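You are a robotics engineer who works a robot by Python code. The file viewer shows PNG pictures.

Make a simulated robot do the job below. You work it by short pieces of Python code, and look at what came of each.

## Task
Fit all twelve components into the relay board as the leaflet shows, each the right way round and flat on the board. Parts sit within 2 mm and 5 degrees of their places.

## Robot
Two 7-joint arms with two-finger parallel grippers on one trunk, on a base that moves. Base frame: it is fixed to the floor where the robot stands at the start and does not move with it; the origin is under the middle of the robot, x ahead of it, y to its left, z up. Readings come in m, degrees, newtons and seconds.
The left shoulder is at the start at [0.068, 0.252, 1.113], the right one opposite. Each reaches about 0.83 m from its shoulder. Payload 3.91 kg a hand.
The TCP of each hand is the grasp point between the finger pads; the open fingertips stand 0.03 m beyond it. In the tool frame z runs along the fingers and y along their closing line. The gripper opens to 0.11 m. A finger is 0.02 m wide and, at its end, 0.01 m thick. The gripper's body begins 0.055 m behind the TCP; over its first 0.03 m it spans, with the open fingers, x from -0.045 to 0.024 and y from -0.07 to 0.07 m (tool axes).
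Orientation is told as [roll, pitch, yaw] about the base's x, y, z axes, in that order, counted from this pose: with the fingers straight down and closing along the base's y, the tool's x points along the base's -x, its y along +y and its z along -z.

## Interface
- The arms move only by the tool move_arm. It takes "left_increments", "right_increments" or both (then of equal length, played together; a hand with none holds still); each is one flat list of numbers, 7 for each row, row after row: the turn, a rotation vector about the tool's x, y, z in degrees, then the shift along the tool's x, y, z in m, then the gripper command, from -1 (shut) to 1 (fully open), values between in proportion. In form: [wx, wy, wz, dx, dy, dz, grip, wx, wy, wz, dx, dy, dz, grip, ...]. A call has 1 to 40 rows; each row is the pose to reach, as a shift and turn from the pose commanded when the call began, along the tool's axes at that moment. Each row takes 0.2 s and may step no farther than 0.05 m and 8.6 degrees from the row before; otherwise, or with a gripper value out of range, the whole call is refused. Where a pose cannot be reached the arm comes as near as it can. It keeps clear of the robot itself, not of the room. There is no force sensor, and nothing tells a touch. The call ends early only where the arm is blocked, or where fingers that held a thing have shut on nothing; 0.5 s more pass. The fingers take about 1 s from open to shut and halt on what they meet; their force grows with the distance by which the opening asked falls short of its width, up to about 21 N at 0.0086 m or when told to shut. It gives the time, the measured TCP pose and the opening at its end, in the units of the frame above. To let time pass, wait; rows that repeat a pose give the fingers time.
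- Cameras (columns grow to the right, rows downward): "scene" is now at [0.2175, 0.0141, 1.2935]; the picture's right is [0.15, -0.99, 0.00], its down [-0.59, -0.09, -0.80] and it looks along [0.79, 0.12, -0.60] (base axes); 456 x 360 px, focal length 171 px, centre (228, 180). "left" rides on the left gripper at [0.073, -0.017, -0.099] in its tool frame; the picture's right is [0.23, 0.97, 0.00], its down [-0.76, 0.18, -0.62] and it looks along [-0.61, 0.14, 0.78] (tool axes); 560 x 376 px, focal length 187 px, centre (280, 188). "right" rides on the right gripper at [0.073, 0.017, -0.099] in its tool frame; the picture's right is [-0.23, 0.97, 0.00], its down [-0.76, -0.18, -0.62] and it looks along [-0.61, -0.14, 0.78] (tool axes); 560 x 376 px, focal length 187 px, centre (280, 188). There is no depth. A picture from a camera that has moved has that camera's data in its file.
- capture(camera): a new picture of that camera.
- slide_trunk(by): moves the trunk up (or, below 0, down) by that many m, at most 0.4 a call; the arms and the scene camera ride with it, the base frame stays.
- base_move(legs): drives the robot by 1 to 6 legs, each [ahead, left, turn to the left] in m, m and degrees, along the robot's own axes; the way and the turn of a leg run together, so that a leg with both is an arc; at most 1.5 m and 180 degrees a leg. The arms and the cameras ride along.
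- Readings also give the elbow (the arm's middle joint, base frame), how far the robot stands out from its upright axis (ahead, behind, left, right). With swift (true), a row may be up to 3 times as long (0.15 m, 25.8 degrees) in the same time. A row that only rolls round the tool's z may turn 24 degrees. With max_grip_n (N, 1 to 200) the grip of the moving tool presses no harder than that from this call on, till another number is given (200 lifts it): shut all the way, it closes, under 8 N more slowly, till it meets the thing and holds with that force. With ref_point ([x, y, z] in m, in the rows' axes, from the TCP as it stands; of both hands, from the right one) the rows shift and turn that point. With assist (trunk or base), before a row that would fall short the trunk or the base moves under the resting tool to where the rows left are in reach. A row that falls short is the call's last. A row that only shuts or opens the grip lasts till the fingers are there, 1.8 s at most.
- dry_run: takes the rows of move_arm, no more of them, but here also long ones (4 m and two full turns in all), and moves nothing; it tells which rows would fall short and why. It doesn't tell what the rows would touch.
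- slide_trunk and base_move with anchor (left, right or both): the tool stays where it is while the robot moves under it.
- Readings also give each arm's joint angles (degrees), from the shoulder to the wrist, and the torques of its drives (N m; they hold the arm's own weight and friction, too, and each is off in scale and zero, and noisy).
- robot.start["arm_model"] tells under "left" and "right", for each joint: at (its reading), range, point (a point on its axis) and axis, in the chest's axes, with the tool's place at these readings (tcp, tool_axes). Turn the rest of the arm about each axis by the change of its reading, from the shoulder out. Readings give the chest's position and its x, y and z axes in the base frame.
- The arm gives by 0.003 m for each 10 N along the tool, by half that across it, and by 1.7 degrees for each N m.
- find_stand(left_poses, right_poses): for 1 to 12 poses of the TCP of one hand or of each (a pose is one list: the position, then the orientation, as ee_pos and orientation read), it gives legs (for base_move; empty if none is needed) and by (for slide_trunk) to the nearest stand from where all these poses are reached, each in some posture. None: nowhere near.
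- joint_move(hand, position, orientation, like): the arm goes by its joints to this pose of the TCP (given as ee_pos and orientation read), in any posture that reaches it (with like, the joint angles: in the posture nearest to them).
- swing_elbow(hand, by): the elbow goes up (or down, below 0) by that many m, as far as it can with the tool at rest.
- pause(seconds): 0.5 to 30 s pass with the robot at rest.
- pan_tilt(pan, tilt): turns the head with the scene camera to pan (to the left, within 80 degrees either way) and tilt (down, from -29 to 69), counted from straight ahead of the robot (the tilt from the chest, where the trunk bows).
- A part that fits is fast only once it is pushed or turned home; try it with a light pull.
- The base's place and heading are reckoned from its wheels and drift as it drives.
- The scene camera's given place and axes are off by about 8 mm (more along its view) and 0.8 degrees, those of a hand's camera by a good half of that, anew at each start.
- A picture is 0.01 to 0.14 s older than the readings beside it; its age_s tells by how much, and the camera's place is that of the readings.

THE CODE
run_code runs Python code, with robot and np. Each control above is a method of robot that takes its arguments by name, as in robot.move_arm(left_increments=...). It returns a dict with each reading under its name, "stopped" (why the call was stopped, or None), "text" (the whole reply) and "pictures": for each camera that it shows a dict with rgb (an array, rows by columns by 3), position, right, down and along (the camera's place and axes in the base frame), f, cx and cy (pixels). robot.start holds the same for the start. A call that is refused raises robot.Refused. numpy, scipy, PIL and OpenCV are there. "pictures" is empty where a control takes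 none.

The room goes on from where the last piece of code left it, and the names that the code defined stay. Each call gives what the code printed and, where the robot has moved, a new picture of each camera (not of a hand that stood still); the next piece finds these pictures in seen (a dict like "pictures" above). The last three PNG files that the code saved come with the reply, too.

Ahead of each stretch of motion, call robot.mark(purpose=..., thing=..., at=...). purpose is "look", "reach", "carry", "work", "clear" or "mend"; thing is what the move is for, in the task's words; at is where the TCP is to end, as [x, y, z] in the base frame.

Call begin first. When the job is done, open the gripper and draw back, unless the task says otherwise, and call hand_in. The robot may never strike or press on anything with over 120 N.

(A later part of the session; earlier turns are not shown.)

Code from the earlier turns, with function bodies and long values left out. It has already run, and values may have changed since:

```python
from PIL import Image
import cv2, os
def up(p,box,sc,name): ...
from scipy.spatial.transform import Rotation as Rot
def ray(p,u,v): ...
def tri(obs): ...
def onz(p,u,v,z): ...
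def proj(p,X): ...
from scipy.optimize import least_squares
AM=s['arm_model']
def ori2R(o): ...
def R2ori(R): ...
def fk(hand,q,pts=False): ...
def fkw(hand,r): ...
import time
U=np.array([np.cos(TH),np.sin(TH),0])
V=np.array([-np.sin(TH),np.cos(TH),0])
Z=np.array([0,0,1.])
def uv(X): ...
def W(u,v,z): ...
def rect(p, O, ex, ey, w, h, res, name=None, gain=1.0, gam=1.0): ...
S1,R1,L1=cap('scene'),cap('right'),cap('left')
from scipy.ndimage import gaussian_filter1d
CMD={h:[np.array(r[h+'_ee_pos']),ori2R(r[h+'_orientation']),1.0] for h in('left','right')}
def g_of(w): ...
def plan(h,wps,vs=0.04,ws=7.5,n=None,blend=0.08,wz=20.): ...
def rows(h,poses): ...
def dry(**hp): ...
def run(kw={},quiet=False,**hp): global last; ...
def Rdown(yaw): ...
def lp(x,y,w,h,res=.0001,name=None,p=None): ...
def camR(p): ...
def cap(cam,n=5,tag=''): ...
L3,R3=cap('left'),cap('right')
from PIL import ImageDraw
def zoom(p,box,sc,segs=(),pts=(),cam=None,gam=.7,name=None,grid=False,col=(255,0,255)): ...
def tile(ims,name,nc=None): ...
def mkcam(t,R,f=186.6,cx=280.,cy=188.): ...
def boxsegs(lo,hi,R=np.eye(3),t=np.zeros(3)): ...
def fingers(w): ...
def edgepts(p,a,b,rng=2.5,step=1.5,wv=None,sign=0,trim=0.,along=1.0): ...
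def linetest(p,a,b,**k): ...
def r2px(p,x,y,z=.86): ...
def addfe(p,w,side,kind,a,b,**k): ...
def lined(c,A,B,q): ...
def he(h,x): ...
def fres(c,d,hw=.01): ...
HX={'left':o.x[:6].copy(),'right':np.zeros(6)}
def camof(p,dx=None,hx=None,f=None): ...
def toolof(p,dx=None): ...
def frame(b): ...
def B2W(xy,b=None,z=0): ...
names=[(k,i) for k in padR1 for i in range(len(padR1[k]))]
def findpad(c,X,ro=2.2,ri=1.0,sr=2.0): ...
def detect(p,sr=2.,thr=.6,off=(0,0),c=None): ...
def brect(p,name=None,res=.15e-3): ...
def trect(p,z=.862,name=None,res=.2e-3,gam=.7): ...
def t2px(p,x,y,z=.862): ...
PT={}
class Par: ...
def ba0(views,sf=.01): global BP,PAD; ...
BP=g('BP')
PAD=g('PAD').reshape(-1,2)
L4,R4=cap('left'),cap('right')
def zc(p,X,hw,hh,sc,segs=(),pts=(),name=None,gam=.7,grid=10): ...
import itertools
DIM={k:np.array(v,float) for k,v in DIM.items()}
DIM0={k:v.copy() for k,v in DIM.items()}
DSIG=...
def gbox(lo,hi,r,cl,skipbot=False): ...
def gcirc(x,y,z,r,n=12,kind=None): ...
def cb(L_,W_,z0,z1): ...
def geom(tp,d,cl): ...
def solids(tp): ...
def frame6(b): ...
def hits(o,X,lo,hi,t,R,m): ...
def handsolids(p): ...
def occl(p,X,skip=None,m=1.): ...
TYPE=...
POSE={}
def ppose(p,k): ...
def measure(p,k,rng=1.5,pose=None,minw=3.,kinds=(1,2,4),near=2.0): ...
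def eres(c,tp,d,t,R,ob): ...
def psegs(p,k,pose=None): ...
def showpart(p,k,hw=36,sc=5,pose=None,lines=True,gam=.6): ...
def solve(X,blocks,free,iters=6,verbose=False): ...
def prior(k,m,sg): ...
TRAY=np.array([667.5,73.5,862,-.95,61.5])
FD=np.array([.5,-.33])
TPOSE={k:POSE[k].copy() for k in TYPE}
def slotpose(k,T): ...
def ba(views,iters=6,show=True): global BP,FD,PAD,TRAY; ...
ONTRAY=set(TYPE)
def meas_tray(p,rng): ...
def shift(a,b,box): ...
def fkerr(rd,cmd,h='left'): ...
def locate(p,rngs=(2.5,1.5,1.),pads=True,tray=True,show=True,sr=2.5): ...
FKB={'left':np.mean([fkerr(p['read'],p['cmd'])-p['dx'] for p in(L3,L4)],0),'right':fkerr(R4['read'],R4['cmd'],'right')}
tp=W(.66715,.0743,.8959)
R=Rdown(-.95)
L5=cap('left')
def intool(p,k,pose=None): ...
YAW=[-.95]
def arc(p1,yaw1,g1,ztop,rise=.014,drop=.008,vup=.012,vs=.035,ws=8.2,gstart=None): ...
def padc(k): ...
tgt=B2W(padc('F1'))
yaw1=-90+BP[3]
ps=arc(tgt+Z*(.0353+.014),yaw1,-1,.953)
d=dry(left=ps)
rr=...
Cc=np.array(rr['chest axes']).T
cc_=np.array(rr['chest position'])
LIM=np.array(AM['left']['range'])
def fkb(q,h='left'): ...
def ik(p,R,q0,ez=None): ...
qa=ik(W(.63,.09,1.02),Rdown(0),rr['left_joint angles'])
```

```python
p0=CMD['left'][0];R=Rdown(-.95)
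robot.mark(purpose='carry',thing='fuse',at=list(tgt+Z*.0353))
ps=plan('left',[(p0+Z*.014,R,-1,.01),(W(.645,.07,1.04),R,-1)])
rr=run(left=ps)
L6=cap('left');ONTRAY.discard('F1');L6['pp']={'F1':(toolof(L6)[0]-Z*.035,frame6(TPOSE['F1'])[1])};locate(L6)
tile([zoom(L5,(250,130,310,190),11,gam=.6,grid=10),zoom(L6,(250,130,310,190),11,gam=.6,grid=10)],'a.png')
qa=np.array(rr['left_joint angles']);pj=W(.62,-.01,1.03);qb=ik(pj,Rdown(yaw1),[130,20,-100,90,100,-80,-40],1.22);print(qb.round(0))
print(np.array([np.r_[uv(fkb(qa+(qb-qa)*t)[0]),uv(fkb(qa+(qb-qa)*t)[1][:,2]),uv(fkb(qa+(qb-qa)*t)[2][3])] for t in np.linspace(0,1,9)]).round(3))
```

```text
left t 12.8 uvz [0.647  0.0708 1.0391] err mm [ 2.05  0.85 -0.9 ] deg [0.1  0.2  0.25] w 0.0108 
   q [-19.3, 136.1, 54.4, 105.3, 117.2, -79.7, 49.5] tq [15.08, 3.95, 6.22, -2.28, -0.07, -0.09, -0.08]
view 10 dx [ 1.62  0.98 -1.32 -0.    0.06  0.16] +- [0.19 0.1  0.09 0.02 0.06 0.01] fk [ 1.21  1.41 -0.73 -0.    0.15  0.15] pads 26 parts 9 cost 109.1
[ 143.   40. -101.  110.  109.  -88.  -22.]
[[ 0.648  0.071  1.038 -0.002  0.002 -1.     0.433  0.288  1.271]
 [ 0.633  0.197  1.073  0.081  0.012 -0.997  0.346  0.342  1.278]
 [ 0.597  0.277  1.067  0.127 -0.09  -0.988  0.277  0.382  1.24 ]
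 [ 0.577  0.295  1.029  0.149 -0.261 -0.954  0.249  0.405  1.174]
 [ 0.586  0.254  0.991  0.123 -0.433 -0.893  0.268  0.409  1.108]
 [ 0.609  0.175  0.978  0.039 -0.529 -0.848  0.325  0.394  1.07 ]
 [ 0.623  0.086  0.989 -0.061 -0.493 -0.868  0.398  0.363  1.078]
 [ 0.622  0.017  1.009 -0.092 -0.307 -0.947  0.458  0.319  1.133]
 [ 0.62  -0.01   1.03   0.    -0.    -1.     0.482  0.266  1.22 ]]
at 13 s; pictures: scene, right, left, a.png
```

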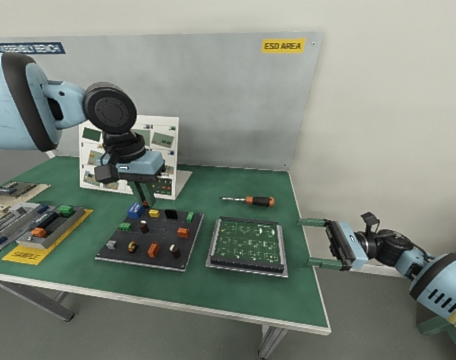

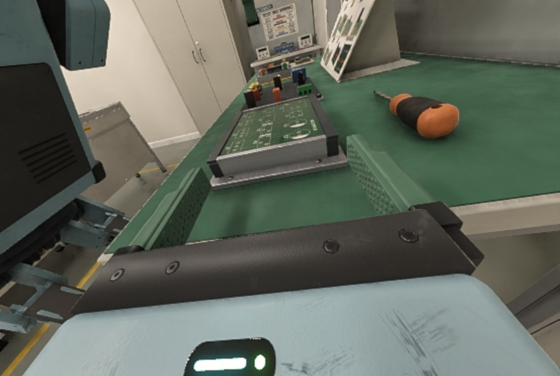

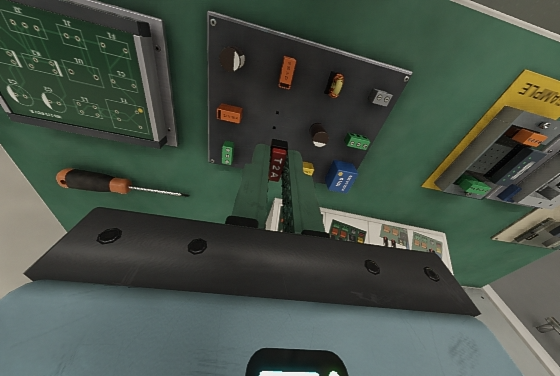

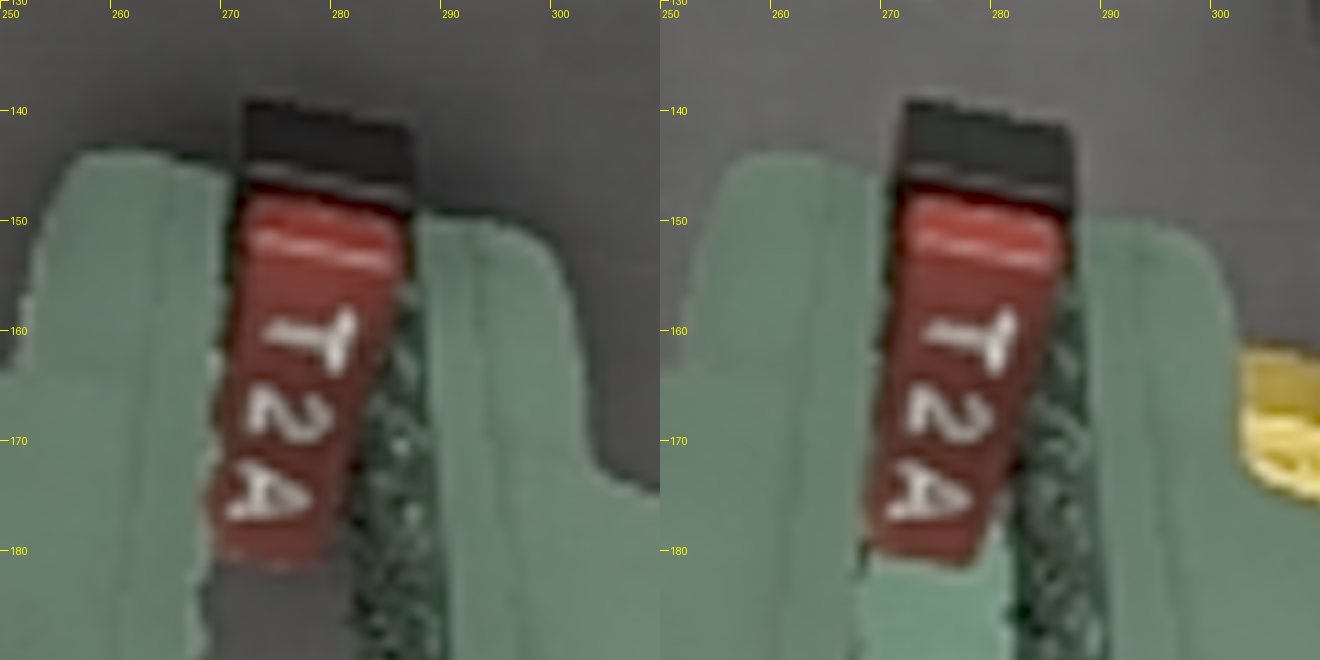

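```python
try:
    rr=robot.joint_move(hand='left',position=[float(x) for x in pj],orientation=[float(x) for x in R2ori(Rdown(yaw1))],like=[float(x) for x in qb])
    print(rr['text']);last=rr;CMD['left']=[pj.copy(),Rdown(yaw1),-1.];YAW[0]=yaw1
    print(fkerr(rr,CMD)-FKB['left'])
except robot.Refused as e: print('refused',e)
```

```text
refused it found no way there; nothing moved
at 13 s; pictures: scene
```

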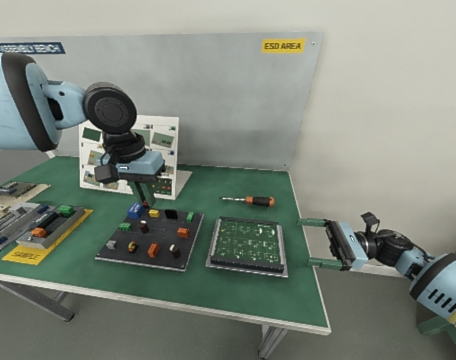

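```python
res=[];pa=fkb(qa)[0]
for u_,v_,z_,ez in itertools.product((.56,.62,.7),(-.2,-.112,0,.07,.12,.16),(1.0,1.05,1.1),(1.2,1.26,1.32)):
    x=W(u_,v_,z_);q=ik(x,Rdown(yaw1),[140,20,-100,90,100,-80,-20],ez)
    if (q<LIM[:,0]+5).any() or (q>LIM[:,1]-5).any(): continue
    Pp=np.array([fkb(qa+(q-qa)*t)[0] for t in np.linspace(0,1,15)]);e=x-pa;s_=np.clip((Pp-pa)@e/(e@e),0,1)
    dev=np.linalg.norm(Pp-pa-s_[:,None]*e,axis=1).max();dev2=np.linalg.norm(Pp-pa-np.linspace(0,1,15)[:,None]*e,axis=1).max();sink=min(pa[2],z_)-Pp[:,2].min()
    if dev<.2 and sink<.045: res.append([u_,v_,z_,ez,dev,dev2,sink,np.linalg.norm(np.diff(Pp,axis=0),axis=1).sum()+np.linalg.norm(x-tgt),*q.round(0)])
res=np.array(res);print(res[np.argsort(res[:,7])].round(3))
```

```text
[[   0.56     0.12     1.       1.2      0.188    0.223    0.024    0.773  155.      65.    -117.     126.     106.     -87.     -32.   ]
 [   0.56     0.12     1.05     1.2      0.177    0.219    0.026    0.786  153.      65.    -105.     123.     110.     -96.     -32.   ]
 [   0.56     0.12     1.1      1.2      0.179    0.216    0.       0.814  149.      63.     -92.     119.     114.    -105.     -31.   ]
 [   0.56     0.16     1.       1.2      0.164    0.225    0.026    0.816  165.      69.    -128.     125.     106.     -87.     -40.   ]
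 [   0.56     0.16     1.05     1.2      0.154    0.22     0.028    0.824  162.      69.    -115.     122.     110.     -96.     -40.   ]
 [   0.56    -0.112    1.       1.32     0.198    0.245    0.007    0.83   161.      18.    -122.     116.     123.     -62.     -13.   ]
 [   0.62     0.16     1.       1.2      0.182    0.237    0.038    0.844  153.      63.    -119.     112.     105.     -87.     -45.   ]
 [   0.56     0.16     1.1      1.2      0.154    0.216    0.       0.844  156.      68.    -101.     117.     114.    -105.     -39.   ]
 [   0.62     0.16     1.05     1.2      0.182    0.235    0.042    0.86   151.      63.    -108.     109.     107.     -96.     -45.   ]
 [   0.62     0.16     1.1      1.2      0.186    0.236    0.01     0.891  148.      61.     -96.     105.     109.    -105.     -44.   ]]
at 13 s; pictures: none, as the robot has not moved
```

```python
for cand in((.56,.11,1.02,1.22),(.56,.14,1.05,1.22),(.56,.16,1.1,1.22)):
    pj=W(*cand[:3]);qb=ik(pj,Rdown(yaw1),[140,20,-100,90,100,-80,-20],cand[3])
    try:
        rr=robot.joint_move(hand='left',position=[float(x) for x in pj],orientation=[float(x) for x in R2ori(Rdown(yaw1))],like=[float(x) for x in qb])
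        print(rr['text']);last=rr;CMD['left']=[pj.copy(),Rdown(yaw1),-1.];YAW[0]=yaw1
        print(fkerr(rr,CMD)-FKB['left']);break
    except robot.Refused as e: print('refused',cand,e)
```

```text
refused (0.56, 0.11, 1.02, 1.22) it found no way there; nothing moved
refused (0.56, 0.14, 1.05, 1.22) it found no way there; nothing moved
refused (0.56, 0.16, 1.1, 1.22) it found no way there; nothing moved
at 13 s; pictures: scene
```

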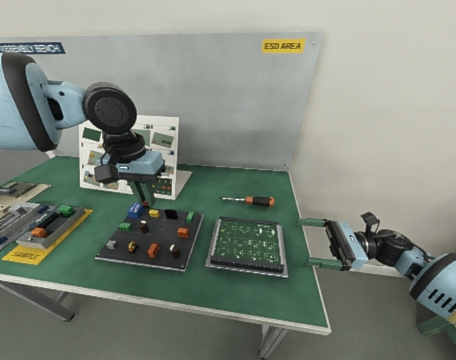

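```python
res=[]
for u_,v_,z_,q1 in itertools.product((.46,.52,.58,.64),(.12,.2,.28,.36),(1.0,1.05,1.1),(90,115,140)):
    x=W(u_,v_,z_)
    def f(q):
        a,b,P=fkb(np.r_[q1,q]);return np.r_[(a-x)*1e3,np.degrees(Rot.from_matrix(b@Rdown(yaw1).T).as_rotvec())*3]
    o=least_squares(f,np.array([60.,-100,110,100,-80,-40]),max_nfev=30)
    if o.cost>.01: continue
    q=np.r_[q1,o.x]
    if (q<LIM[:,0]+5).any() or (q>LIM[:,1]-5).any() or q[1]>88: continue
    Fk=[fkb(qa+(q-qa)*t) for t in np.linspace(0,1,11)];Pp=np.array([a[0] for a in Fk]);e=x-pa;s_=np.clip((Pp-pa)@e/(e@e),0,1)
    tilt=max(np.degrees(np.arccos(min(1,-a[1][2,2]))) for a in Fk)
    dev=np.linalg.norm(Pp-pa-s_[:,None]*e,axis=1).max();dev2=np.linalg.norm(Pp-pa-np.linspace(0,1,11)[:,None]*e,axis=1).max();sink=min(pa[2],z_)-Pp[:,2].min()
    res.append([u_,v_,z_,dev,dev2,sink,tilt,*q.round(0)])
res=np.array(res);print(res[np.argsort(res[:,4])][:30].round(3))
```

```text
[[   0.52     0.2      1.       0.106    0.16     0.       7.712   90.      81.     -43.     130.      99.    -107.     -41.   ]
 [   0.58     0.36     1.       0.097    0.173   -0.      11.194   90.      85.     -46.     100.      90.    -106.     -76.   ]
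 [   0.58     0.28     1.       0.093    0.177    0.       9.386   90.      80.     -44.     111.      92.    -108.     -60.   ]
 [   0.52     0.2      1.       0.12     0.183    0.003    8.581  115.      83.     -70.     130.     100.    -103.     -42.   ]
 [   0.52     0.12     1.       0.165    0.194    0.01     9.351  115.      70.     -69.     134.     101.    -103.     -25.   ]
 [   0.52     0.12     1.1      0.158    0.198    0.      18.243  140.      67.     -78.     126.     116.    -109.     -25.   ]
 [   0.52     0.2      1.05     0.112    0.198    0.006    9.315  140.      81.     -87.     127.     107.    -107.     -42.   ]
 [   0.58     0.36     1.       0.105    0.199    0.001   12.046  115.      86.     -73.     100.      92.    -103.     -76.   ]
 [   0.58     0.28     1.       0.107    0.199    0.005   10.018  115.      82.     -72.     111.      95.    -103.     -61.   ]
 [   0.52     0.12     1.05     0.162    0.201    0.012   16.01   140.      69.     -87.     131.     111.    -102.     -26.   ]
 [   0.58     0.2      1.       0.138    0.205    0.01     7.951  115.      75.     -71.     118.      96.    -104.     -46.   ]
 [   0.52     0.2      1.       0.134    0.206    0.007    9.501  140.      84.     -97.     130.     101.    -100.     -43.   ]
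 [   0.52     0.12     1.       0.175    0.207    0.012   14.16   140.      71.     -97.     134.     104.     -95.     -27.   ]
 [   0.58     0.28     1.05     0.105    0.216    0.015    9.854  140.      80.     -91.     108.     100.    -107.     -61.   ]
 [   0.58     0.36     1.05     0.086    0.217    0.01    11.973  140.      84.     -91.      97.      95.    -109.     -76.   ]
 [   0.58     0.2      1.05     0.137    0.218    0.02    12.905  140.      73.     -91.     115.     104.    -104.     -46.   ]
 [   0.58     0.12     1.       0.187    0.219    0.02    11.599  115.      64.     -71.     122.      97.    -104.     -31.   ]
 [   0.58     0.28     1.       0.119    0.221    0.013   10.354  140.      82.     -99.     111.      97.    -100.     -61.   ]
 [   0.58     0.36     1.       0.111    0.222    0.011   12.408  140.      86.     -99.     100.      93.    -102.     -76.   ]
 [   0.58     0.2      1.       0.147    0.222    0.019   11.627  140.      75.    -100.     118.     100.     -97.     -47.   ]
 [   0.64     0.36     1.       0.121    0.223    0.013   11.255  115.      76.     -72.      87.      88.    -104.     -79.   ]
 [   0.58     0.12     1.1      0.186    0.223    0.      20.177  140.      61.     -83.     115.     111.    -108.     -32.   ]
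 [   0.64     0.28     1.       0.14     0.224    0.015    9.23   115.      72.     -72.      98.      91.    -104.     -64.   ]
 [   0.58     0.12     1.05     0.185    0.224    0.028   18.601  140.      63.     -92.     119.     107.    -101.     -33.   ]
 [   0.58     0.12     1.       0.193    0.227    0.023   17.454  140.      65.    -100.     122.     102.     -93.     -33.   ]
 [   0.64     0.2      1.       0.174    0.231    0.024    9.921  115.      66.     -72.     105.      92.    -105.     -51.   ]
 [   0.64     0.28     1.05     0.14     0.236    0.034   13.141  140.      71.     -95.      95.      98.    -104.     -65.   ]
 [   0.64     0.36     1.05     0.118    0.236    0.034   11.004  140.      74.     -95.      84.      94.    -106.     -79.   ]
 [   0.64     0.36     1.       0.126    0.237    0.031   10.662  140.      76.    -103.      87.      95.     -98.     -79.   ]
 [   0.64     0.28     1.       0.144    0.237    0.032   12.565  140.      73.    -103.      98.      97.     -96.     -65.   ]]
at 13 s; pictures: none, as the robot has not moved
```

```python
def ikq1(x,R,q1):
    def f(q):
        a,b,P=fkb(np.r_[q1,q]);return np.r_[(a-x)*1e3,np.degrees(Rot.from_matrix(b@R.T).as_rotvec())*3]
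    return np.r_[q1,least_squares(f,np.array([60.,-70,120,100,-100,-40])).x]
for cand in((.52,.15,1.0,105),(.52,.2,1.0,100),(.54,.26,1.0,95)):
    pj=W(*cand[:3]);qb=ikq1(pj,Rdown(yaw1),cand[3]);print(qb.round(0))
    try:
        rr=robot.joint_move(hand='left',position=[float(x) for x in pj],orientation=[float(x) for x in R2ori(Rdown(yaw1))],like=[float(x) for x in qb])
        print(rr['text']);last=rr;CMD['left']=[pj.copy(),Rdown(yaw1),-1.];YAW[0]=yaw1
        print(fkerr(rr,CMD)-FKB['left']);break
    except robot.Refused as e: print('refused',cand,e)
```

```text
[ 105.   74.  -58.  133.  100. -106.  -31.]
time: 18.1
left_ee_pos: [0.4648, 0.2749, 1.001]
left_orientation: [0.2, 0.1, -75.8]
left_width: 0.0108
left_joint angles: [102.5, 73.6, -55.5, 133.0, 99.5, -106.8, -30.2]
left_joint torques: [9.68, 3.1, 5.89, 0.38, -0.16, -0.01, 0.03]
left_elbow: [0.2398, 0.4625, 1.0937]
right_ee_pos: [0.739, -0.1707, 0.894]
right_orientation: [-39.0, 90.0, -114.5]
right_width: 0.1101
right_joint angles: [74.5, 49.5, -61.5, 84.4, -21.1, 61.1, -101.0]
right_joint torques: [14.62, 5.63, 7.21, 3.44, 0.76, 0.22, 0.12]
right_elbow: [0.5492, -0.544, 0.9572]
trunk travel left (down, up): [-0.378, 0.137]
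robot x, y, heading: [0.1922, -0.1251, 13.8]
stands out: [0.59, 0.299, 0.637, 0.564]
chest position: [0.244, -0.117, 1.122]
chest axes: [[0.8513, 0.2089, -0.4814], [-0.2383, 0.9712, 0.0], [0.4675, 0.1148, 0.8765]]
head pan, tilt: [8.5, 36.7]
[-0.7419 -0.4802  0.4187 -0.0403 -0.1806  0.0998]
at 18 s; pictures: scene, right, left
```

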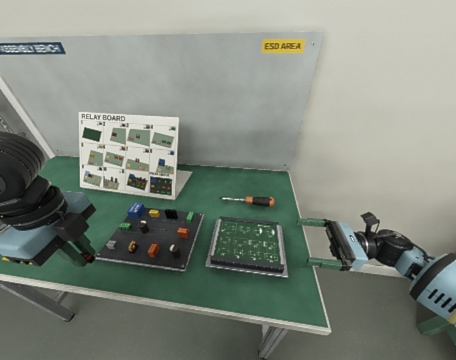

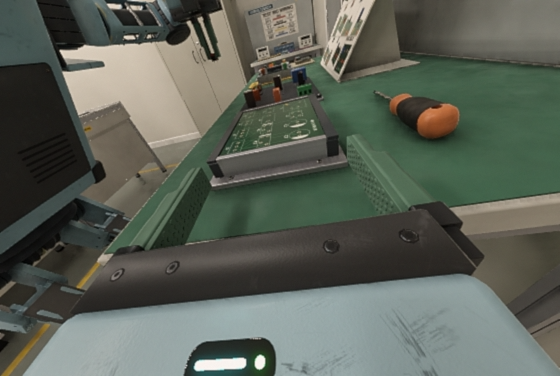

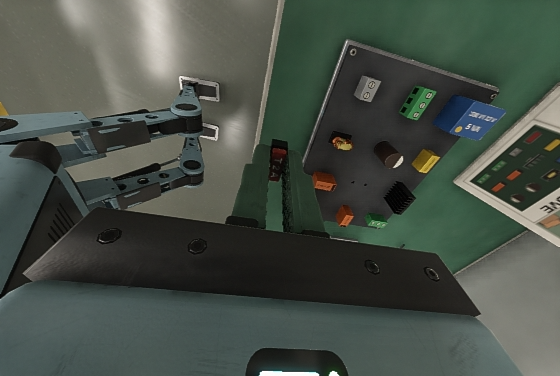

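```python
HELD=['F1',np.array([-.5,0,35.3,0,0,0.]),np.diag([-1.,1,-1])]  # name, (x,y,z mm, rot deg) in tool, nominal rotation
def heldpose(tool,hp=None,Rn=None):
    hp=HELD[1] if hp is None else hp;Rn=HELD[2] if Rn is None else Rn
    return tool[0]+tool[1]@hp[:3]*1e-3,tool[1]@Rot.from_rotvec(hp[3:],degrees=True).as_matrix()@Rn
def ppose(p,k):
    if p.get('held') and p['held'][0]==k: return heldpose(toolof(p if p['cam']=='left' else p['L']),p['held'][1],p['held'][2])
    return frame6(TPOSE[k] if k in p.get('ontray',ONTRAY) else POSE[k])
def snap(right=True,n=5):
    a=cap('left',n);a['held']=HELD and [HELD[0],HELD[1].copy(),HELD[2]];a['ontray']=set(ONTRAY)
    if not right: return a
    b=cap('right',n);b['held']=a['held'];b['ontray']=a['ontray'];b['L']=a;a['Rid']=b['id'];return a,b
L6['held']=[HELD[0],HELD[1].copy(),HELD[2]];L5['held']=L6['held'];L5['ontray'].discard('F1');L5['TE'].pop('F1',None)
L7=snap(False);locate(L7,pads=False)
R=Rdown(yaw1);ph=tgt+Z*(.0353+.014)
ps=plan('left',[(ph+Z*.03+V*.06-U*.02,R,-1),(ph+Z*.012+V*.004,R,-1,.028),(ph,R,-1,.01)]);d=dry(left=ps)
if 'every row is' in d['text']:
    rr=run(left=ps);L8,R8=snap();locate(L8)
    up(L8,(0,0,560,250),2.8,'a.png');zoom(R8,(190,60,350,190),9,name='b.png',grid=10)
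```

```text
view 11 dx [ 0.58 -1.78  0.01  0.01  0.04  0.22] +- [0.14 0.21 0.28 0.07 0.07 0.04] fk [-0.74 -0.48  0.42 -0.04 -0.18  0.1 ] pads 0 parts 9 cost 106.7
every row is in reach
left t 20.6 uvz [ 0.6208 -0.113   0.9283] err mm [-0.82 -0.61 -0.36] deg [-0.1  -0.1  -0.24] w 0.0108 
   q [111.1, 24.1, -79.9, 105.1, 84.9, -98.4, -9.9] tq [17.92, 0.06, 7.4, 1.94, -0.02, -0.1, 0.01]
view 12 dx [-1.13 -0.81 -0.06 -0.18  0.02 -0.15] +- [0.15 0.2  0.36 0.16 0.17 0.08] fk [-1.65 -0.26 -0.44 -0.2  -0.04 -0.2 ] pads 9 parts 0 cost 5.9
at 21 s; pictures: scene, right, left, a.png, b.png
```

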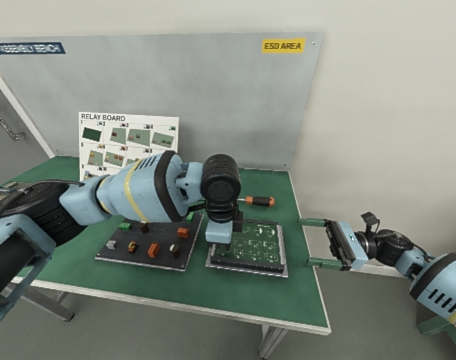

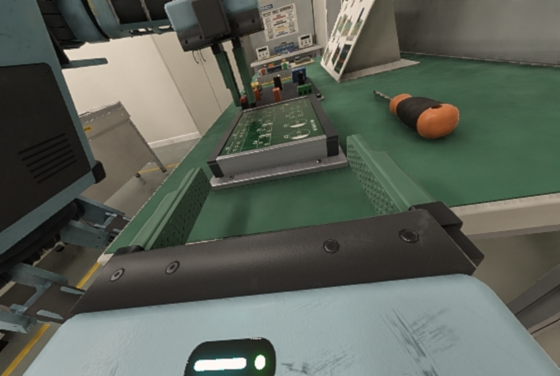

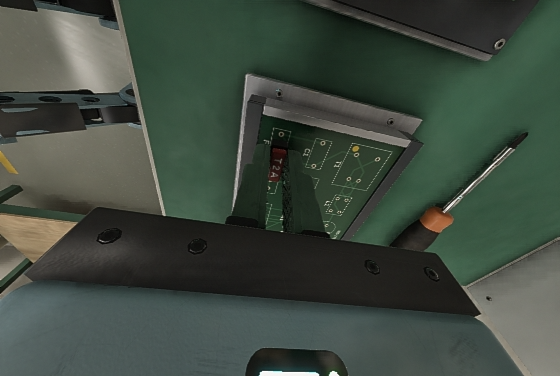

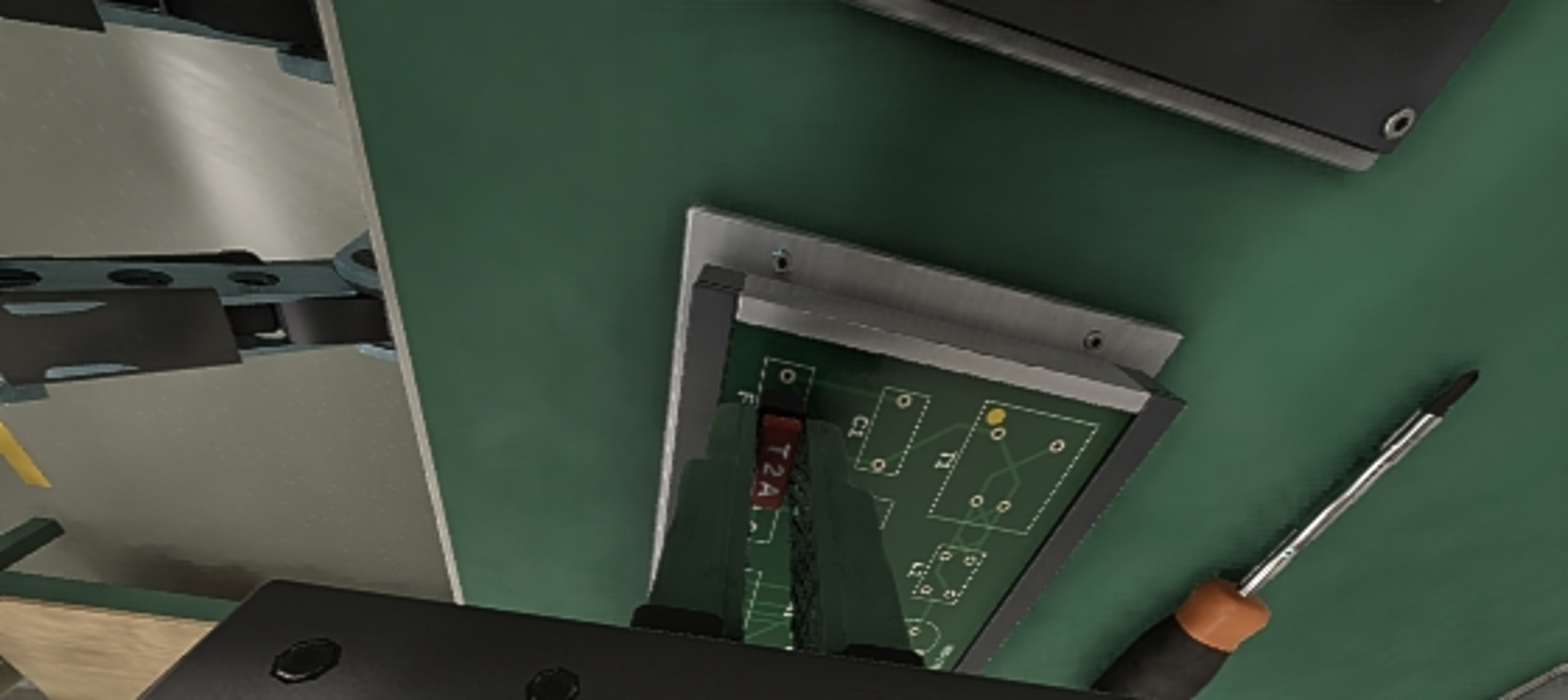

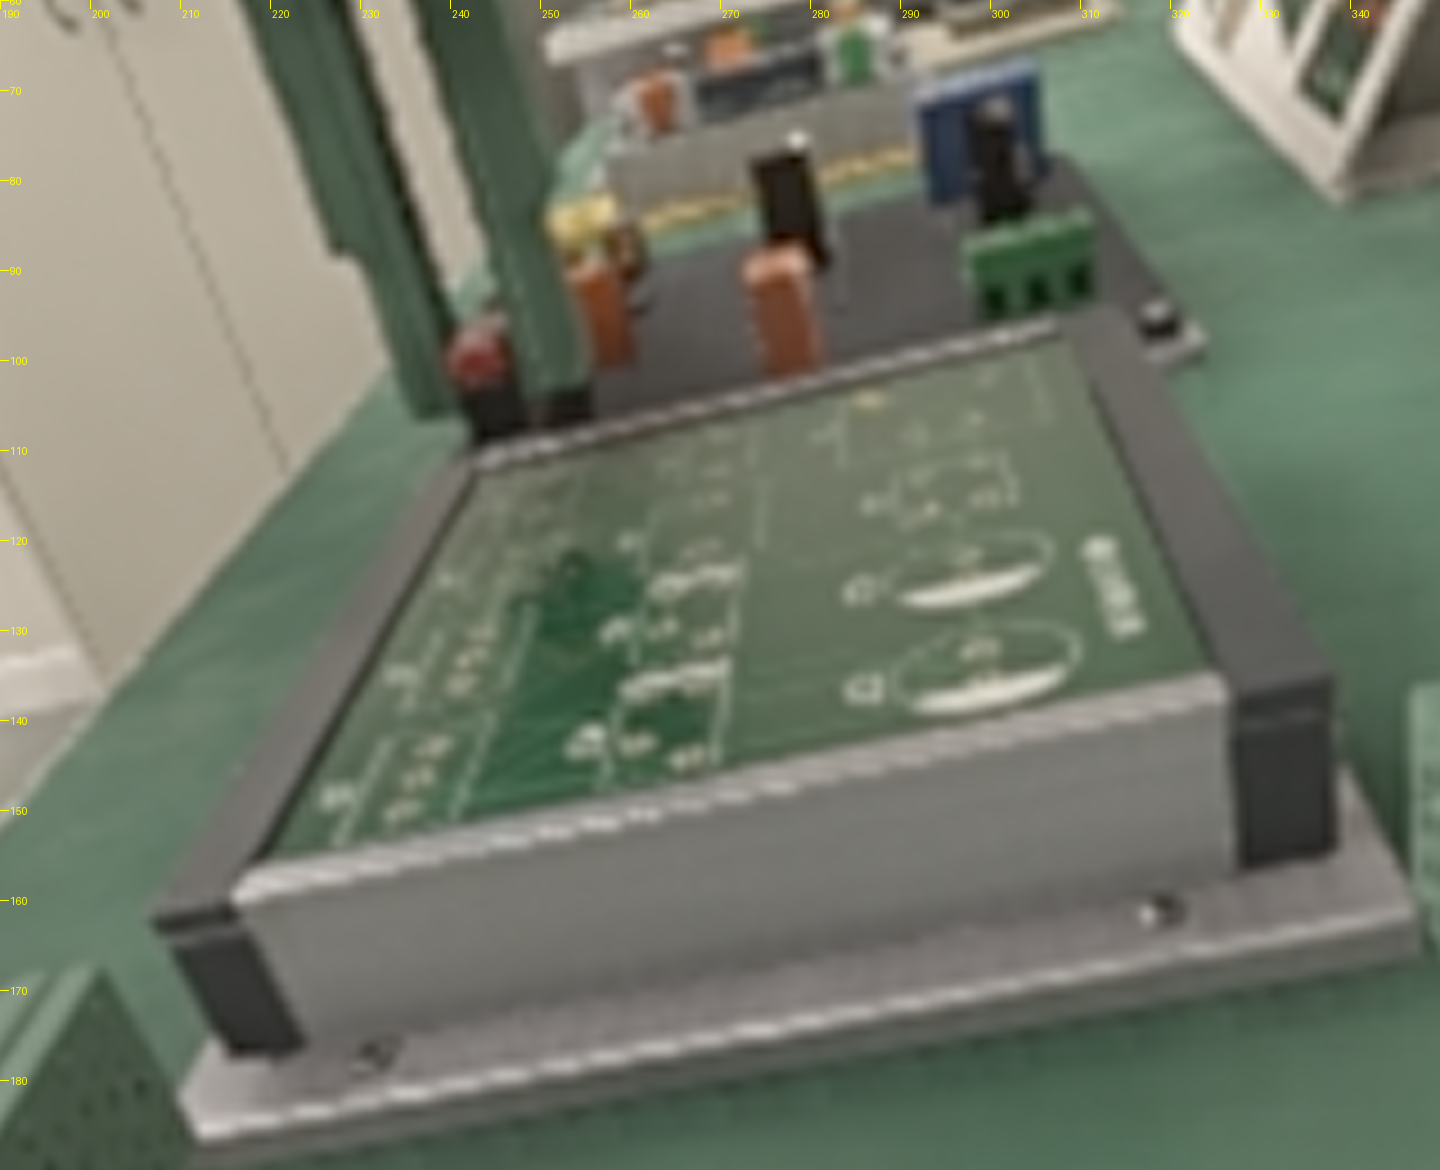

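```python
for p in(L1,L3,L4,R1): p['ontray']=set(TYPE)
def handsolids(p):
    w=p['read']['left_width']*1e3/2+.5
    tt=toolof(p) if p['cam']=='left' else toolof(p['L']) if 'L' in p else p['cmd']['left'][:2]
    return [(lo,hi,*tt) for lo,hi in(([-9.7,w,-55],[9.7,w+10,30]),([-9.7,-w-10,-55],[9.7,-w,30]),([-9.7,w,-55],[9.7,w+15,4]),([-9.7,-w-15,-55],[9.7,-w,4]),([-11,w+4,-60],[11,w+17,-35]),([-11,-w-17,-60],[11,-w-4,-35]),([-45,-60,-85],[24,60,-55]))]
# structured board map: centre of each place + pad offsets
CEN={k:padc(k) for k in TYPE}
for k in('K1','K2'): 
    q=PAD[[i for i,n in enumerate(names) if n[0]==k]];CEN[k]=(q.min(0)+q.max(0))/2
def padoff(k,i,G):
    tp=TYPE[k]
    if tp=='tr': return [(-G[0],G[1]),(-G[0],-G[1]),(G[0],G[2]),(G[0],-G[2])][i]
    if tp=='choke': return [(-G[3],G[4]),(-G[3],-G[4]),(G[3],G[4]),(G[3],-G[4])][i]
    if tp=='relay': return [(G[5],G[8]),(G[5],-G[8]),(G[6],-G[8]),(G[7],G[8])][i]
    if tp=='green': return ((i-1)*2*G[9],0)
    return ((2*i-1)*G[dict(grey=9,cap=10,yel=11,hs=12,fuse=13)[tp]],0)
GP=np.array([12.5,10,5,9,5,-11,3.5,11,3.75,5.08,5,11.25,12.7,11.25]);GP0=GP.copy();CEN0={k:v.copy() for k,v in CEN.items()}
def mkpad(): return np.array([CEN[k]+padoff(k,i,GP) for k,i in names])
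PAD=mkpad()
OUT=dict(tr=[22,18.4,0],yel=[13.9,6.9,0],fuse=[14.7,6.9,0],choke=[13.6,9.1,0],hs=[18.5,10,0],relay=[15.5,7.5,0],green=[16.2,8,0],grey=[11.1,8,0]);OUT={k:np.array(v,float) for k,v in OUT.items()};OUT0={k:v.copy() for k,v in OUT.items()}
def outl(c,o):
    x0,x1,y0,y1=c[0]-o[0],c[0]+o[0],c[1]-o[1]+o[2],c[1]+o[1]+o[2]
    return np.array([[x0,y0],[x0,y1],[x0,y0],[x1,y0]]),np.array([[x1,y0],[x1,y1],[x0,y1],[x1,y1]])
def ridge(p,a,b,rng):
    img=p['img'][...,0].astype(np.float32);Ln=np.linalg.norm(b-a);t=(b-a)/Ln;n=np.array([-t[1],t[0]])
    if Ln<7: return np.zeros((0,2)),np.zeros(0)
    ss=np.linspace(3,Ln-3,max(1,int((Ln-6)/2.5)+1));ds=np.arange(-rng-2,rng+2.01,.1);acc=0
    for o in np.linspace(-2,2,9):
        Q=(a+(ss[:,None,None]+o)*t+ds[None,:,None]*n-.5).astype(np.float32);acc=acc+cv2.remap(img,Q[...,0],Q[...,1],cv2.INTER_CUBIC,borderMode=cv2.BORDER_REPLICATE)/9
    m=gaussian_filter1d(acc,3,axis=1)-gaussian_filter1d(acc,8,axis=1);k=np.where(np.abs(ds)<=rng,m,-1e9).argmax(1);i=np.arange(len(ss))
    y0,y1,y2=m[i,k-1],m[i,k],m[i,k+1];ok=(y1>y0)&(y1>y2)&(y1>3);d=ds[k]+.05*(y0-y2)/(y0-2*y1+y2-1e-9)
    return (a+ss[:,None]*t+d[:,None]*n)[ok],y1[ok]
def inimg(q,m=4): return (q[...,0]>m)&(q[...,0]<560-m)&(q[...,1]>m)&(q[...,1]<376-m)
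def onboard(c,q,z=0):
    X=np.array([onz(c,u_,v_,(BP[2]+z)*1e-3) for u_,v_ in q]);t,R=frame(BP);return X,((X-t)@R)[:,:2]*1e3
def meas_lines(p,rng):
    c=camof(p);p['SL']={}
    for k in TYPE:
        if TYPE[k] not in OUT or k in p.get('placed',()): continue
        A,B=outl(CEN[k],OUT[TYPE[k]]);I=[];Q=[]
        if ((B2W(np.r_[A,B])-c['position'])@c['along']).min()<.03: continue
        for i in range(4):
            if TYPE[k]=='relay' and i==2: continue
            q,w=ridge(p,proj(c,B2W(A[i])),proj(c,B2W(B[i])),rng)
            if not len(q): continue
            X,xy=onboard(c,q);ok=inimg(q)&~occl(p,X+Z*1e-4,None,2.2)&(np.linalg.norm(xy[:,None]-PAD[None],axis=2).min(1)>4.2)
            if i==0: ok&=np.abs(xy[:,0]-CEN[k][0])>5.5
            I+=[i]*ok.sum();Q+=list(q[ok])
        if I: p['SL'][k]=(np.array(I),np.array(Q))
def segres(a,b,Q):
    T=b-a;T=T/np.linalg.norm(T,axis=-1,keepdims=True);return (Q-a)[...,1]*T[...,0]-(Q-a)[...,0]*T[...,1]
def slres(c,b,cen,o,ob):
    A,B=outl(cen,o);return segres(proj(c,B2W(A,b))[ob[0]],proj(c,B2W(B,b))[ob[0]],ob[1])
def meas_pads(p,sr=1.):
    D=detect(p,sr,.7);oc=occl(p,B2W(PAD)+Z*1e-4,None,2.);p['pads']={k:v[0] for k,v in D.items() if not oc[k] and names[k] not in(('C2',1),('C3',1),('T1',1))}
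HL={}
def hlseg(k,x=None,b=None):
    ax,a0,a1,sg=HLD[k];x=HL[k] if x is None else x
    return (B2W([a0,x[0]],b,x[1]),B2W([a1,x[0]],b,x[1])) if ax==0 else (B2W([x[0],a0],b,x[1]),B2W([x[0],a1],b,x[1]))
def vblocks(p):
    v=('v',p['id']);h=p['cam'];Bk=[];sg=p.get('sig',.15)
    for k in TYPE:
        ii=[i for i in p.get('pads',{}) if names[i][0]==k]
        if ii: Bk.append((lambda dx,hx,b,cen,G,k=k,ii=ii:(proj(camof(p,dx,hx),B2W(np.array([cen+padoff(k,names[i][1],G) for i in ii]),b))-np.array([p['pads'][i] for i in ii])).ravel()/sg,[v,h,'BP',('c',k),'GP'],1))
    for k,ob in p.get('SL',{}).items(): Bk.append((lambda dx,hx,b,cen,o,ob=ob:slres(camof(p,dx,hx),b,cen,o,ob)/.12,[v,h,'BP',('c',k),('o',TYPE[k])],.5))
    for k,q in p.get('HE',{}).items(): Bk.append((lambda dx,hx,b,x,k=k,q=q:segres(*[proj(camof(p,dx,hx),e) for e in hlseg(k,x,b)],q)/.2,[v,h,'BP',('h',k)],min(.25,4/len(q))))
    for k,q in p.get('pts',{}).items(): Bk.append((lambda dx,hx,x,q=q:(proj(camof(p,dx,hx),x*1e-3)-q)/.35,[v,h,('pt',k)],1))
    for k,ob in p.get('TE',{}).items(): Bk.append((lambda dx,hx,b,d,k=k,ob=ob:eres(camof(p,dx,hx),TYPE[k],d,*frame6(b),ob)/.2,[v,h,('p',k),('d',TYPE[k])],.15))
    return Bk
def state():
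    X={'left':HX['left'],'right':HX['right'],'fd':FD,'BP':BP,'TRAY':TRAY,'GP':GP}
    for k in TYPE: X['c',k]=CEN[k];X['p',k]=TPOSE[k]
    for tp in DIM: X['d',tp]=DIM[tp]
    for tp in OUT: X['o',tp]=OUT[tp]
    for k in PT: X['pt',k]=PT[k]
    for k in HL: X['h',k]=HL[k]
    return X
def ba(views,iters=5,show=('left','right','fd','BP','TRAY','GP','fkb','c','o','d','p','v','h')):
    global BP,PAD,TRAY,FD,GP
    X=state();Bk=[];X['fkb']=FKB['left']
    for h in HX: Bk.append(prior(h,np.zeros(6),[5,5,5,.5,.5,.5]))
    Bk+=[prior('fd',[0,0],1),(lambda hx,fd:np.concatenate(fres(mkcam(*he('left',hx)),fd[0],.01+fd[1]*1e-3))/.3,['left','fd'],.08),prior('GP',GP0,.3),prior('fkb',[1,0,0,0,0,0],[.7,.7,.7,.05,.05,.05])]
    for tp in DIM: Bk.append(prior(('d',tp),DIM0[tp],DSIG[tp]))
    for tp in OUT: Bk.append(prior(('o',tp),OUT0[tp],1))
    for k in TYPE:
        Bk.append(prior(('c',k),CEN0[k],1.));Bk.append((lambda b,T,k=k:(b-slotpose(k,T))/[3 if k=='U1' else .2,.2,.1,.5],[('p',k),'TRAY'],0))
    for row in(['T1','L1','C2','C3'],['C1','U1','K1','K2'],['F1','J1','J2','J3']):
        Bk.append((lambda *c:np.diff([x[1] for x in c])/.1,[('c',k) for k in row],0))
    for k in PT: Bk.append(prior(('pt',k),PT[k],10))
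    for k in HL: Bk.append(prior(('h',k),HL0[k],[2,2]))
    for p in views:
        v=('v',p['id']);X[v]=p.get('dx',np.zeros(6));Bk+=vblocks(p)
        if p['cam']=='left':
            m=fkerr(p['read'],p['cmd']);Bk.append((lambda dx,fb,m=m:(dx+fb-m)/[.7,.7,.7,.1,.1,.1],[v,'fkb'],0))
        else: Bk.append(prior(v,np.zeros(6),[1,1,1,.15,.15,.15]))
    sd,cost=solve(X,Bk,list(X),iters)
    for h in HX: HX[h]=X[h]
    FD,BP,TRAY,GP=X['fd'],X['BP'],X['TRAY'],X['GP'];FKB['left']=X['fkb']
    for k,x in X.items():
        D={'c':CEN,'p':TPOSE,'d':DIM,'o':OUT,'pt':PT,'h':HL}.get(k[0]) if isinstance(k,tuple) else None
        if D is not None: D[k[1]]=x
    PAD=mkpad()
    for p in views: p['dx']=X['v',p['id']]
    if show:
        print('cost',cost)
        for k in X:
            if (k[0] if isinstance(k,tuple) else k) in show: print(k,X[k].round(2),'+-',sd[k].round(2),(X[k]-slotpose(k[1],TRAY)).round(2) if k[0]=='p' else '')
DIM0['fuse']=np.array([27,11.5,11,23.5,9.8,18,.7]);DIM['fuse']=DIM0['fuse'].copy()
VIEWS=[L1,L3,L4,L5,L6,L7,L8,R1];t=time.time()
for i in range(2):
    for p in VIEWS:
        meas_tray(p,1.2)
        if p is not L7: meas_pads(p,1.5);meas_lines(p,1.2)
    ba(VIEWS,4,*([()] if i==0 else []))
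print(time.time()-t)
def brect(p,name=None,res=.15e-3,z=0,gam=.7):
    t_,R_=frame(BP);im=rect(camof(p),B2W([-110,85],z=z),R_[:,0],-R_[:,1],.22,.165,res);im=Image.fromarray((255*(np.clip(im,0,255)/255)**gam).astype(np.uint8));d=ImageDraw.Draw(im)
    T=lambda q:((q[0]+110)*1e-3/res,(85-q[1])*1e-3/res)
    for i,q in enumerate(PAD): x,y=T(q);d.ellipse([x-2,y-2,x+2,y+2],fill='cyan' if i in p.get('pads',{}) else 'magenta')
    for x in range(-100,110,10): d.line([T((x,85)),T((x,83))],fill='yellow');d.text(T((x,83)),str(x),fill='yellow')
    for y in range(-70,85,10): d.line([T((-110,y)),T((-108,y))],fill='yellow');d.text(T((-108,y)),str(y),fill='yellow')
    if name: im.save(name)
    return im
brect(L8,'a.png');brect(L6,'b.png');brect(R1,'c.png');
```

```text
cost 668.809463768902
left [-4.46  3.33  7.04 -0.36  0.08  0.35] +- [0.26 0.22 0.47 0.06 0.06 0.11] 
right [-3.19  4.12  5.41 -0.24  0.51 -0.34] +- [1.45 1.36 1.38 0.15 0.17 0.18] 
fd [ 0.55 -0.34] +- [0.13 0.16] 
BP [ 657.2  -173.7   878.52   -0.89] +- [0.92 0.91 0.91 0.12] 
TRAY [668.05  73.33 861.15  -0.94  61.82] +- [0.76 0.73 0.92 0.12 0.12] 
GP [ 12.54   9.94   5.03   9.09   4.93 -11.54   3.7   11.32   3.84   5.05   4.99  11.19  12.84  10.97] +- [0.05 0.1  0.06 0.05 0.04 0.19 0.19 0.2  0.05 0.04 0.28 0.05 0.08 0.06] 
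('c', 'T1') [-55.82  40.74] +- [0.32 0.3 ] 
('p', 'T1') [731.96 195.98 861.23  88.94] +- [0.84 0.79 0.93 0.24] [ 0.08  0.04  0.08 -0.13]
('c', 'C1') [-60.85  -1.22] +- [0.32 0.29] 
('p', 'C1') [730.89 134.11 861.15  -0.92] +- [0.81 0.76 0.93 0.46] [ 0.02 -0.02 -0.    0.01]
('c', 'U1') [-18.78  -1.17] +- [0.3  0.29] 
('p', 'U1') [726.9   72.4  861.13 178.97] +- [0.8  0.75 0.93 0.36] [-2.97  0.08 -0.02 -0.1 ]
('c', 'J3') [ 63.14 -36.12] +- [0.34 0.31] 
('p', 'J3') [728.86  10.45 861.2   88.87] +- [0.8  0.75 0.93 0.31] [-0.   -0.06  0.05 -0.19]
('c', 'J2') [ 20.96 -36.1 ] +- [0.3 0.3] 
('p', 'J2') [670.04 196.99 861.14  -0.93] +- [0.81 0.77 0.92 0.24] [-0.03  0.03 -0.01  0.  ]
('c', 'C2') [29.09 40.72] +- [0.4  0.31] 
('p', 'C2') [668.96 135.11 861.15  89.06] +- [0.77 0.74 0.93 0.48] [-0.1  -0.03 -0.01 -0.01]
('c', 'F1') [-60.68 -36.03] +- [0.33 0.3 ] 
('p', 'F1') [667.96  73.38 861.15  89.04] +- [0.77 0.74 0.93 0.48] [-0.1   0.05 -0.   -0.02]
('c', 'K2') [63.07 -1.23] +- [0.36 0.3 ] 
('p', 'K2') [666.99  11.51 861.15 179.07] +- [0.76 0.74 0.92 0.25] [-0.05  0.   -0.    0.01]
('c', 'J1') [-20.77 -36.06] +- [0.3 0.3] 
('p', 'J1') [608.19 197.95 861.13 179.48] +- [0.79 0.77 0.92 0.29] [-0.07 -0.01 -0.02  0.42]
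('c', 'L1') [-8.81 40.76] +- [0.3 0.3] 
('p', 'L1') [607.49 136.09 861.15  88.96] +- [0.76 0.77 0.93 0.32] [ 0.24 -0.06 -0.   -0.1 ]
('c', 'K1') [23.17 -1.19] +- [0.33 0.29] 
('p', 'K1') [606.19  74.35 861.16 -90.97] +- [0.74 0.73 0.92 0.18] [-0.05  0.01  0.   -0.03]
('c', 'C3') [65.16 40.68] +- [0.42 0.31] 
('p', 'C3') [605.3   12.47 861.09 178.87] +- [0.74 0.74 0.92 0.34] [ 0.07 -0.05 -0.06 -0.2 ]
('d', 'fuse') [27.34 11.37 11.89 25.6   8.79 17.72  0.68] +- [0.41 0.41 0.81 1.13 1.61 1.13 0.3 ] 
('d', 'grey') [20.32 13.96 18.91  0.58  0.91  2.46] +- [0.18 0.18 0.14 0.16 0.1  0.04] 
('d', 'green') [30.47 13.85 18.77  0.53  1.11  2.34] +- [0.19 0.12 0.12 0.16 0.06 0.04] 
('d', 'yel') [25.88 12.31 19.57  0.61] +- [0.32 0.33 0.3  0.28] 
('d', 'relay') [ 28.92  13.06  24.65   0.65 -11.55   1.98   5.  ] +- [0.09 0.07 0.15 0.13 0.06 0.05 1.  ] 
('d', 'choke') [25.   15.43  3.34  0.27] +- [0.14 0.47 0.23 0.2 ] 
('d', 'tr') [ 41.65  35.22  31.66   1.45 -14.35 -10.95   3.36] +- [0.26 0.24 0.19 0.29 0.17 0.16 0.09] 
('d', 'hs') [34.28 11.64 37.31  0.19] +- [0.24 0.21 0.23 0.1 ] 
('d', 'cap') [20.65 34.85  4.41  0.13] +- [0.08 0.17 0.05 0.14] 
('o', 'tr') [21.81 18.26 -0.17] +- [0.05 0.04 0.06] 
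('o', 'yel') [13.92  6.7   0.04] +- [0.06 0.03 0.05] 
('o', 'fuse') [14.75  6.95 -0.09] +- [0.05 0.03 0.05] 
('o', 'choke') [13.55  8.91 -0.26] +- [0.06 0.04 0.06] 
('o', 'hs') [17.92  9.91 -0.28] +- [0.06 0.03 0.06] 
('o', 'relay') [15.72  7.5  -0.01] +- [0.2  0.05 0.07] 
('o', 'green') [16.52  7.97 -0.12] +- [0.06 0.03 0.06] 
('o', 'grey') [10.62  7.94 -0.13] +- [0.05 0.04 0.07] 
fkb [ 1.07  0.08 -0.11 -0.01 -0.05  0.01] +- [0.67 0.67 0.67 0.04 0.04 0.05] 
('v', 2) [ 0.18 -0.23  0.38  0.07 -0.03  0.06] +- [0.83 0.8  0.85 0.07 0.08 0.07] 
('v', 5) [ 0.2   0.89 -1.18  0.11 -0.06 -0.02] +- [0.73 0.73 0.72 0.06 0.07 0.06] 
('v', 7) [ 0.51 -1.12 -0.3   0.16  0.16  0.11] +- [0.73 0.73 0.73 0.06 0.07 0.06] 
('v', 9) [0.12 0.32 0.91 0.13 0.19 0.18] +- [0.73 0.73 0.74 0.06 0.07 0.06] 
('v', 10) [ 2.11  0.82 -1.63  0.13  0.13  0.21] +- [0.73 0.73 0.73 0.06 0.07 0.06] 
('v', 11) [ 0.52 -0.85 -0.48  0.12 -0.13  0.17] +- [0.77 0.83 0.78 0.08 0.08 0.07] 
('v', 12) [-0.73 -0.66 -0.68 -0.18  0.04 -0.15] +- [0.81 0.78 0.75 0.08 0.09 0.07] 
('v', 1) [ 0.13  0.16 -0.22  0.01  0.04  0.02] +- [0.98 0.98 0.98 0.14 0.14 0.14] 
8.853877782821655
at 21 s; pictures: a.png, b.png, c.png
```

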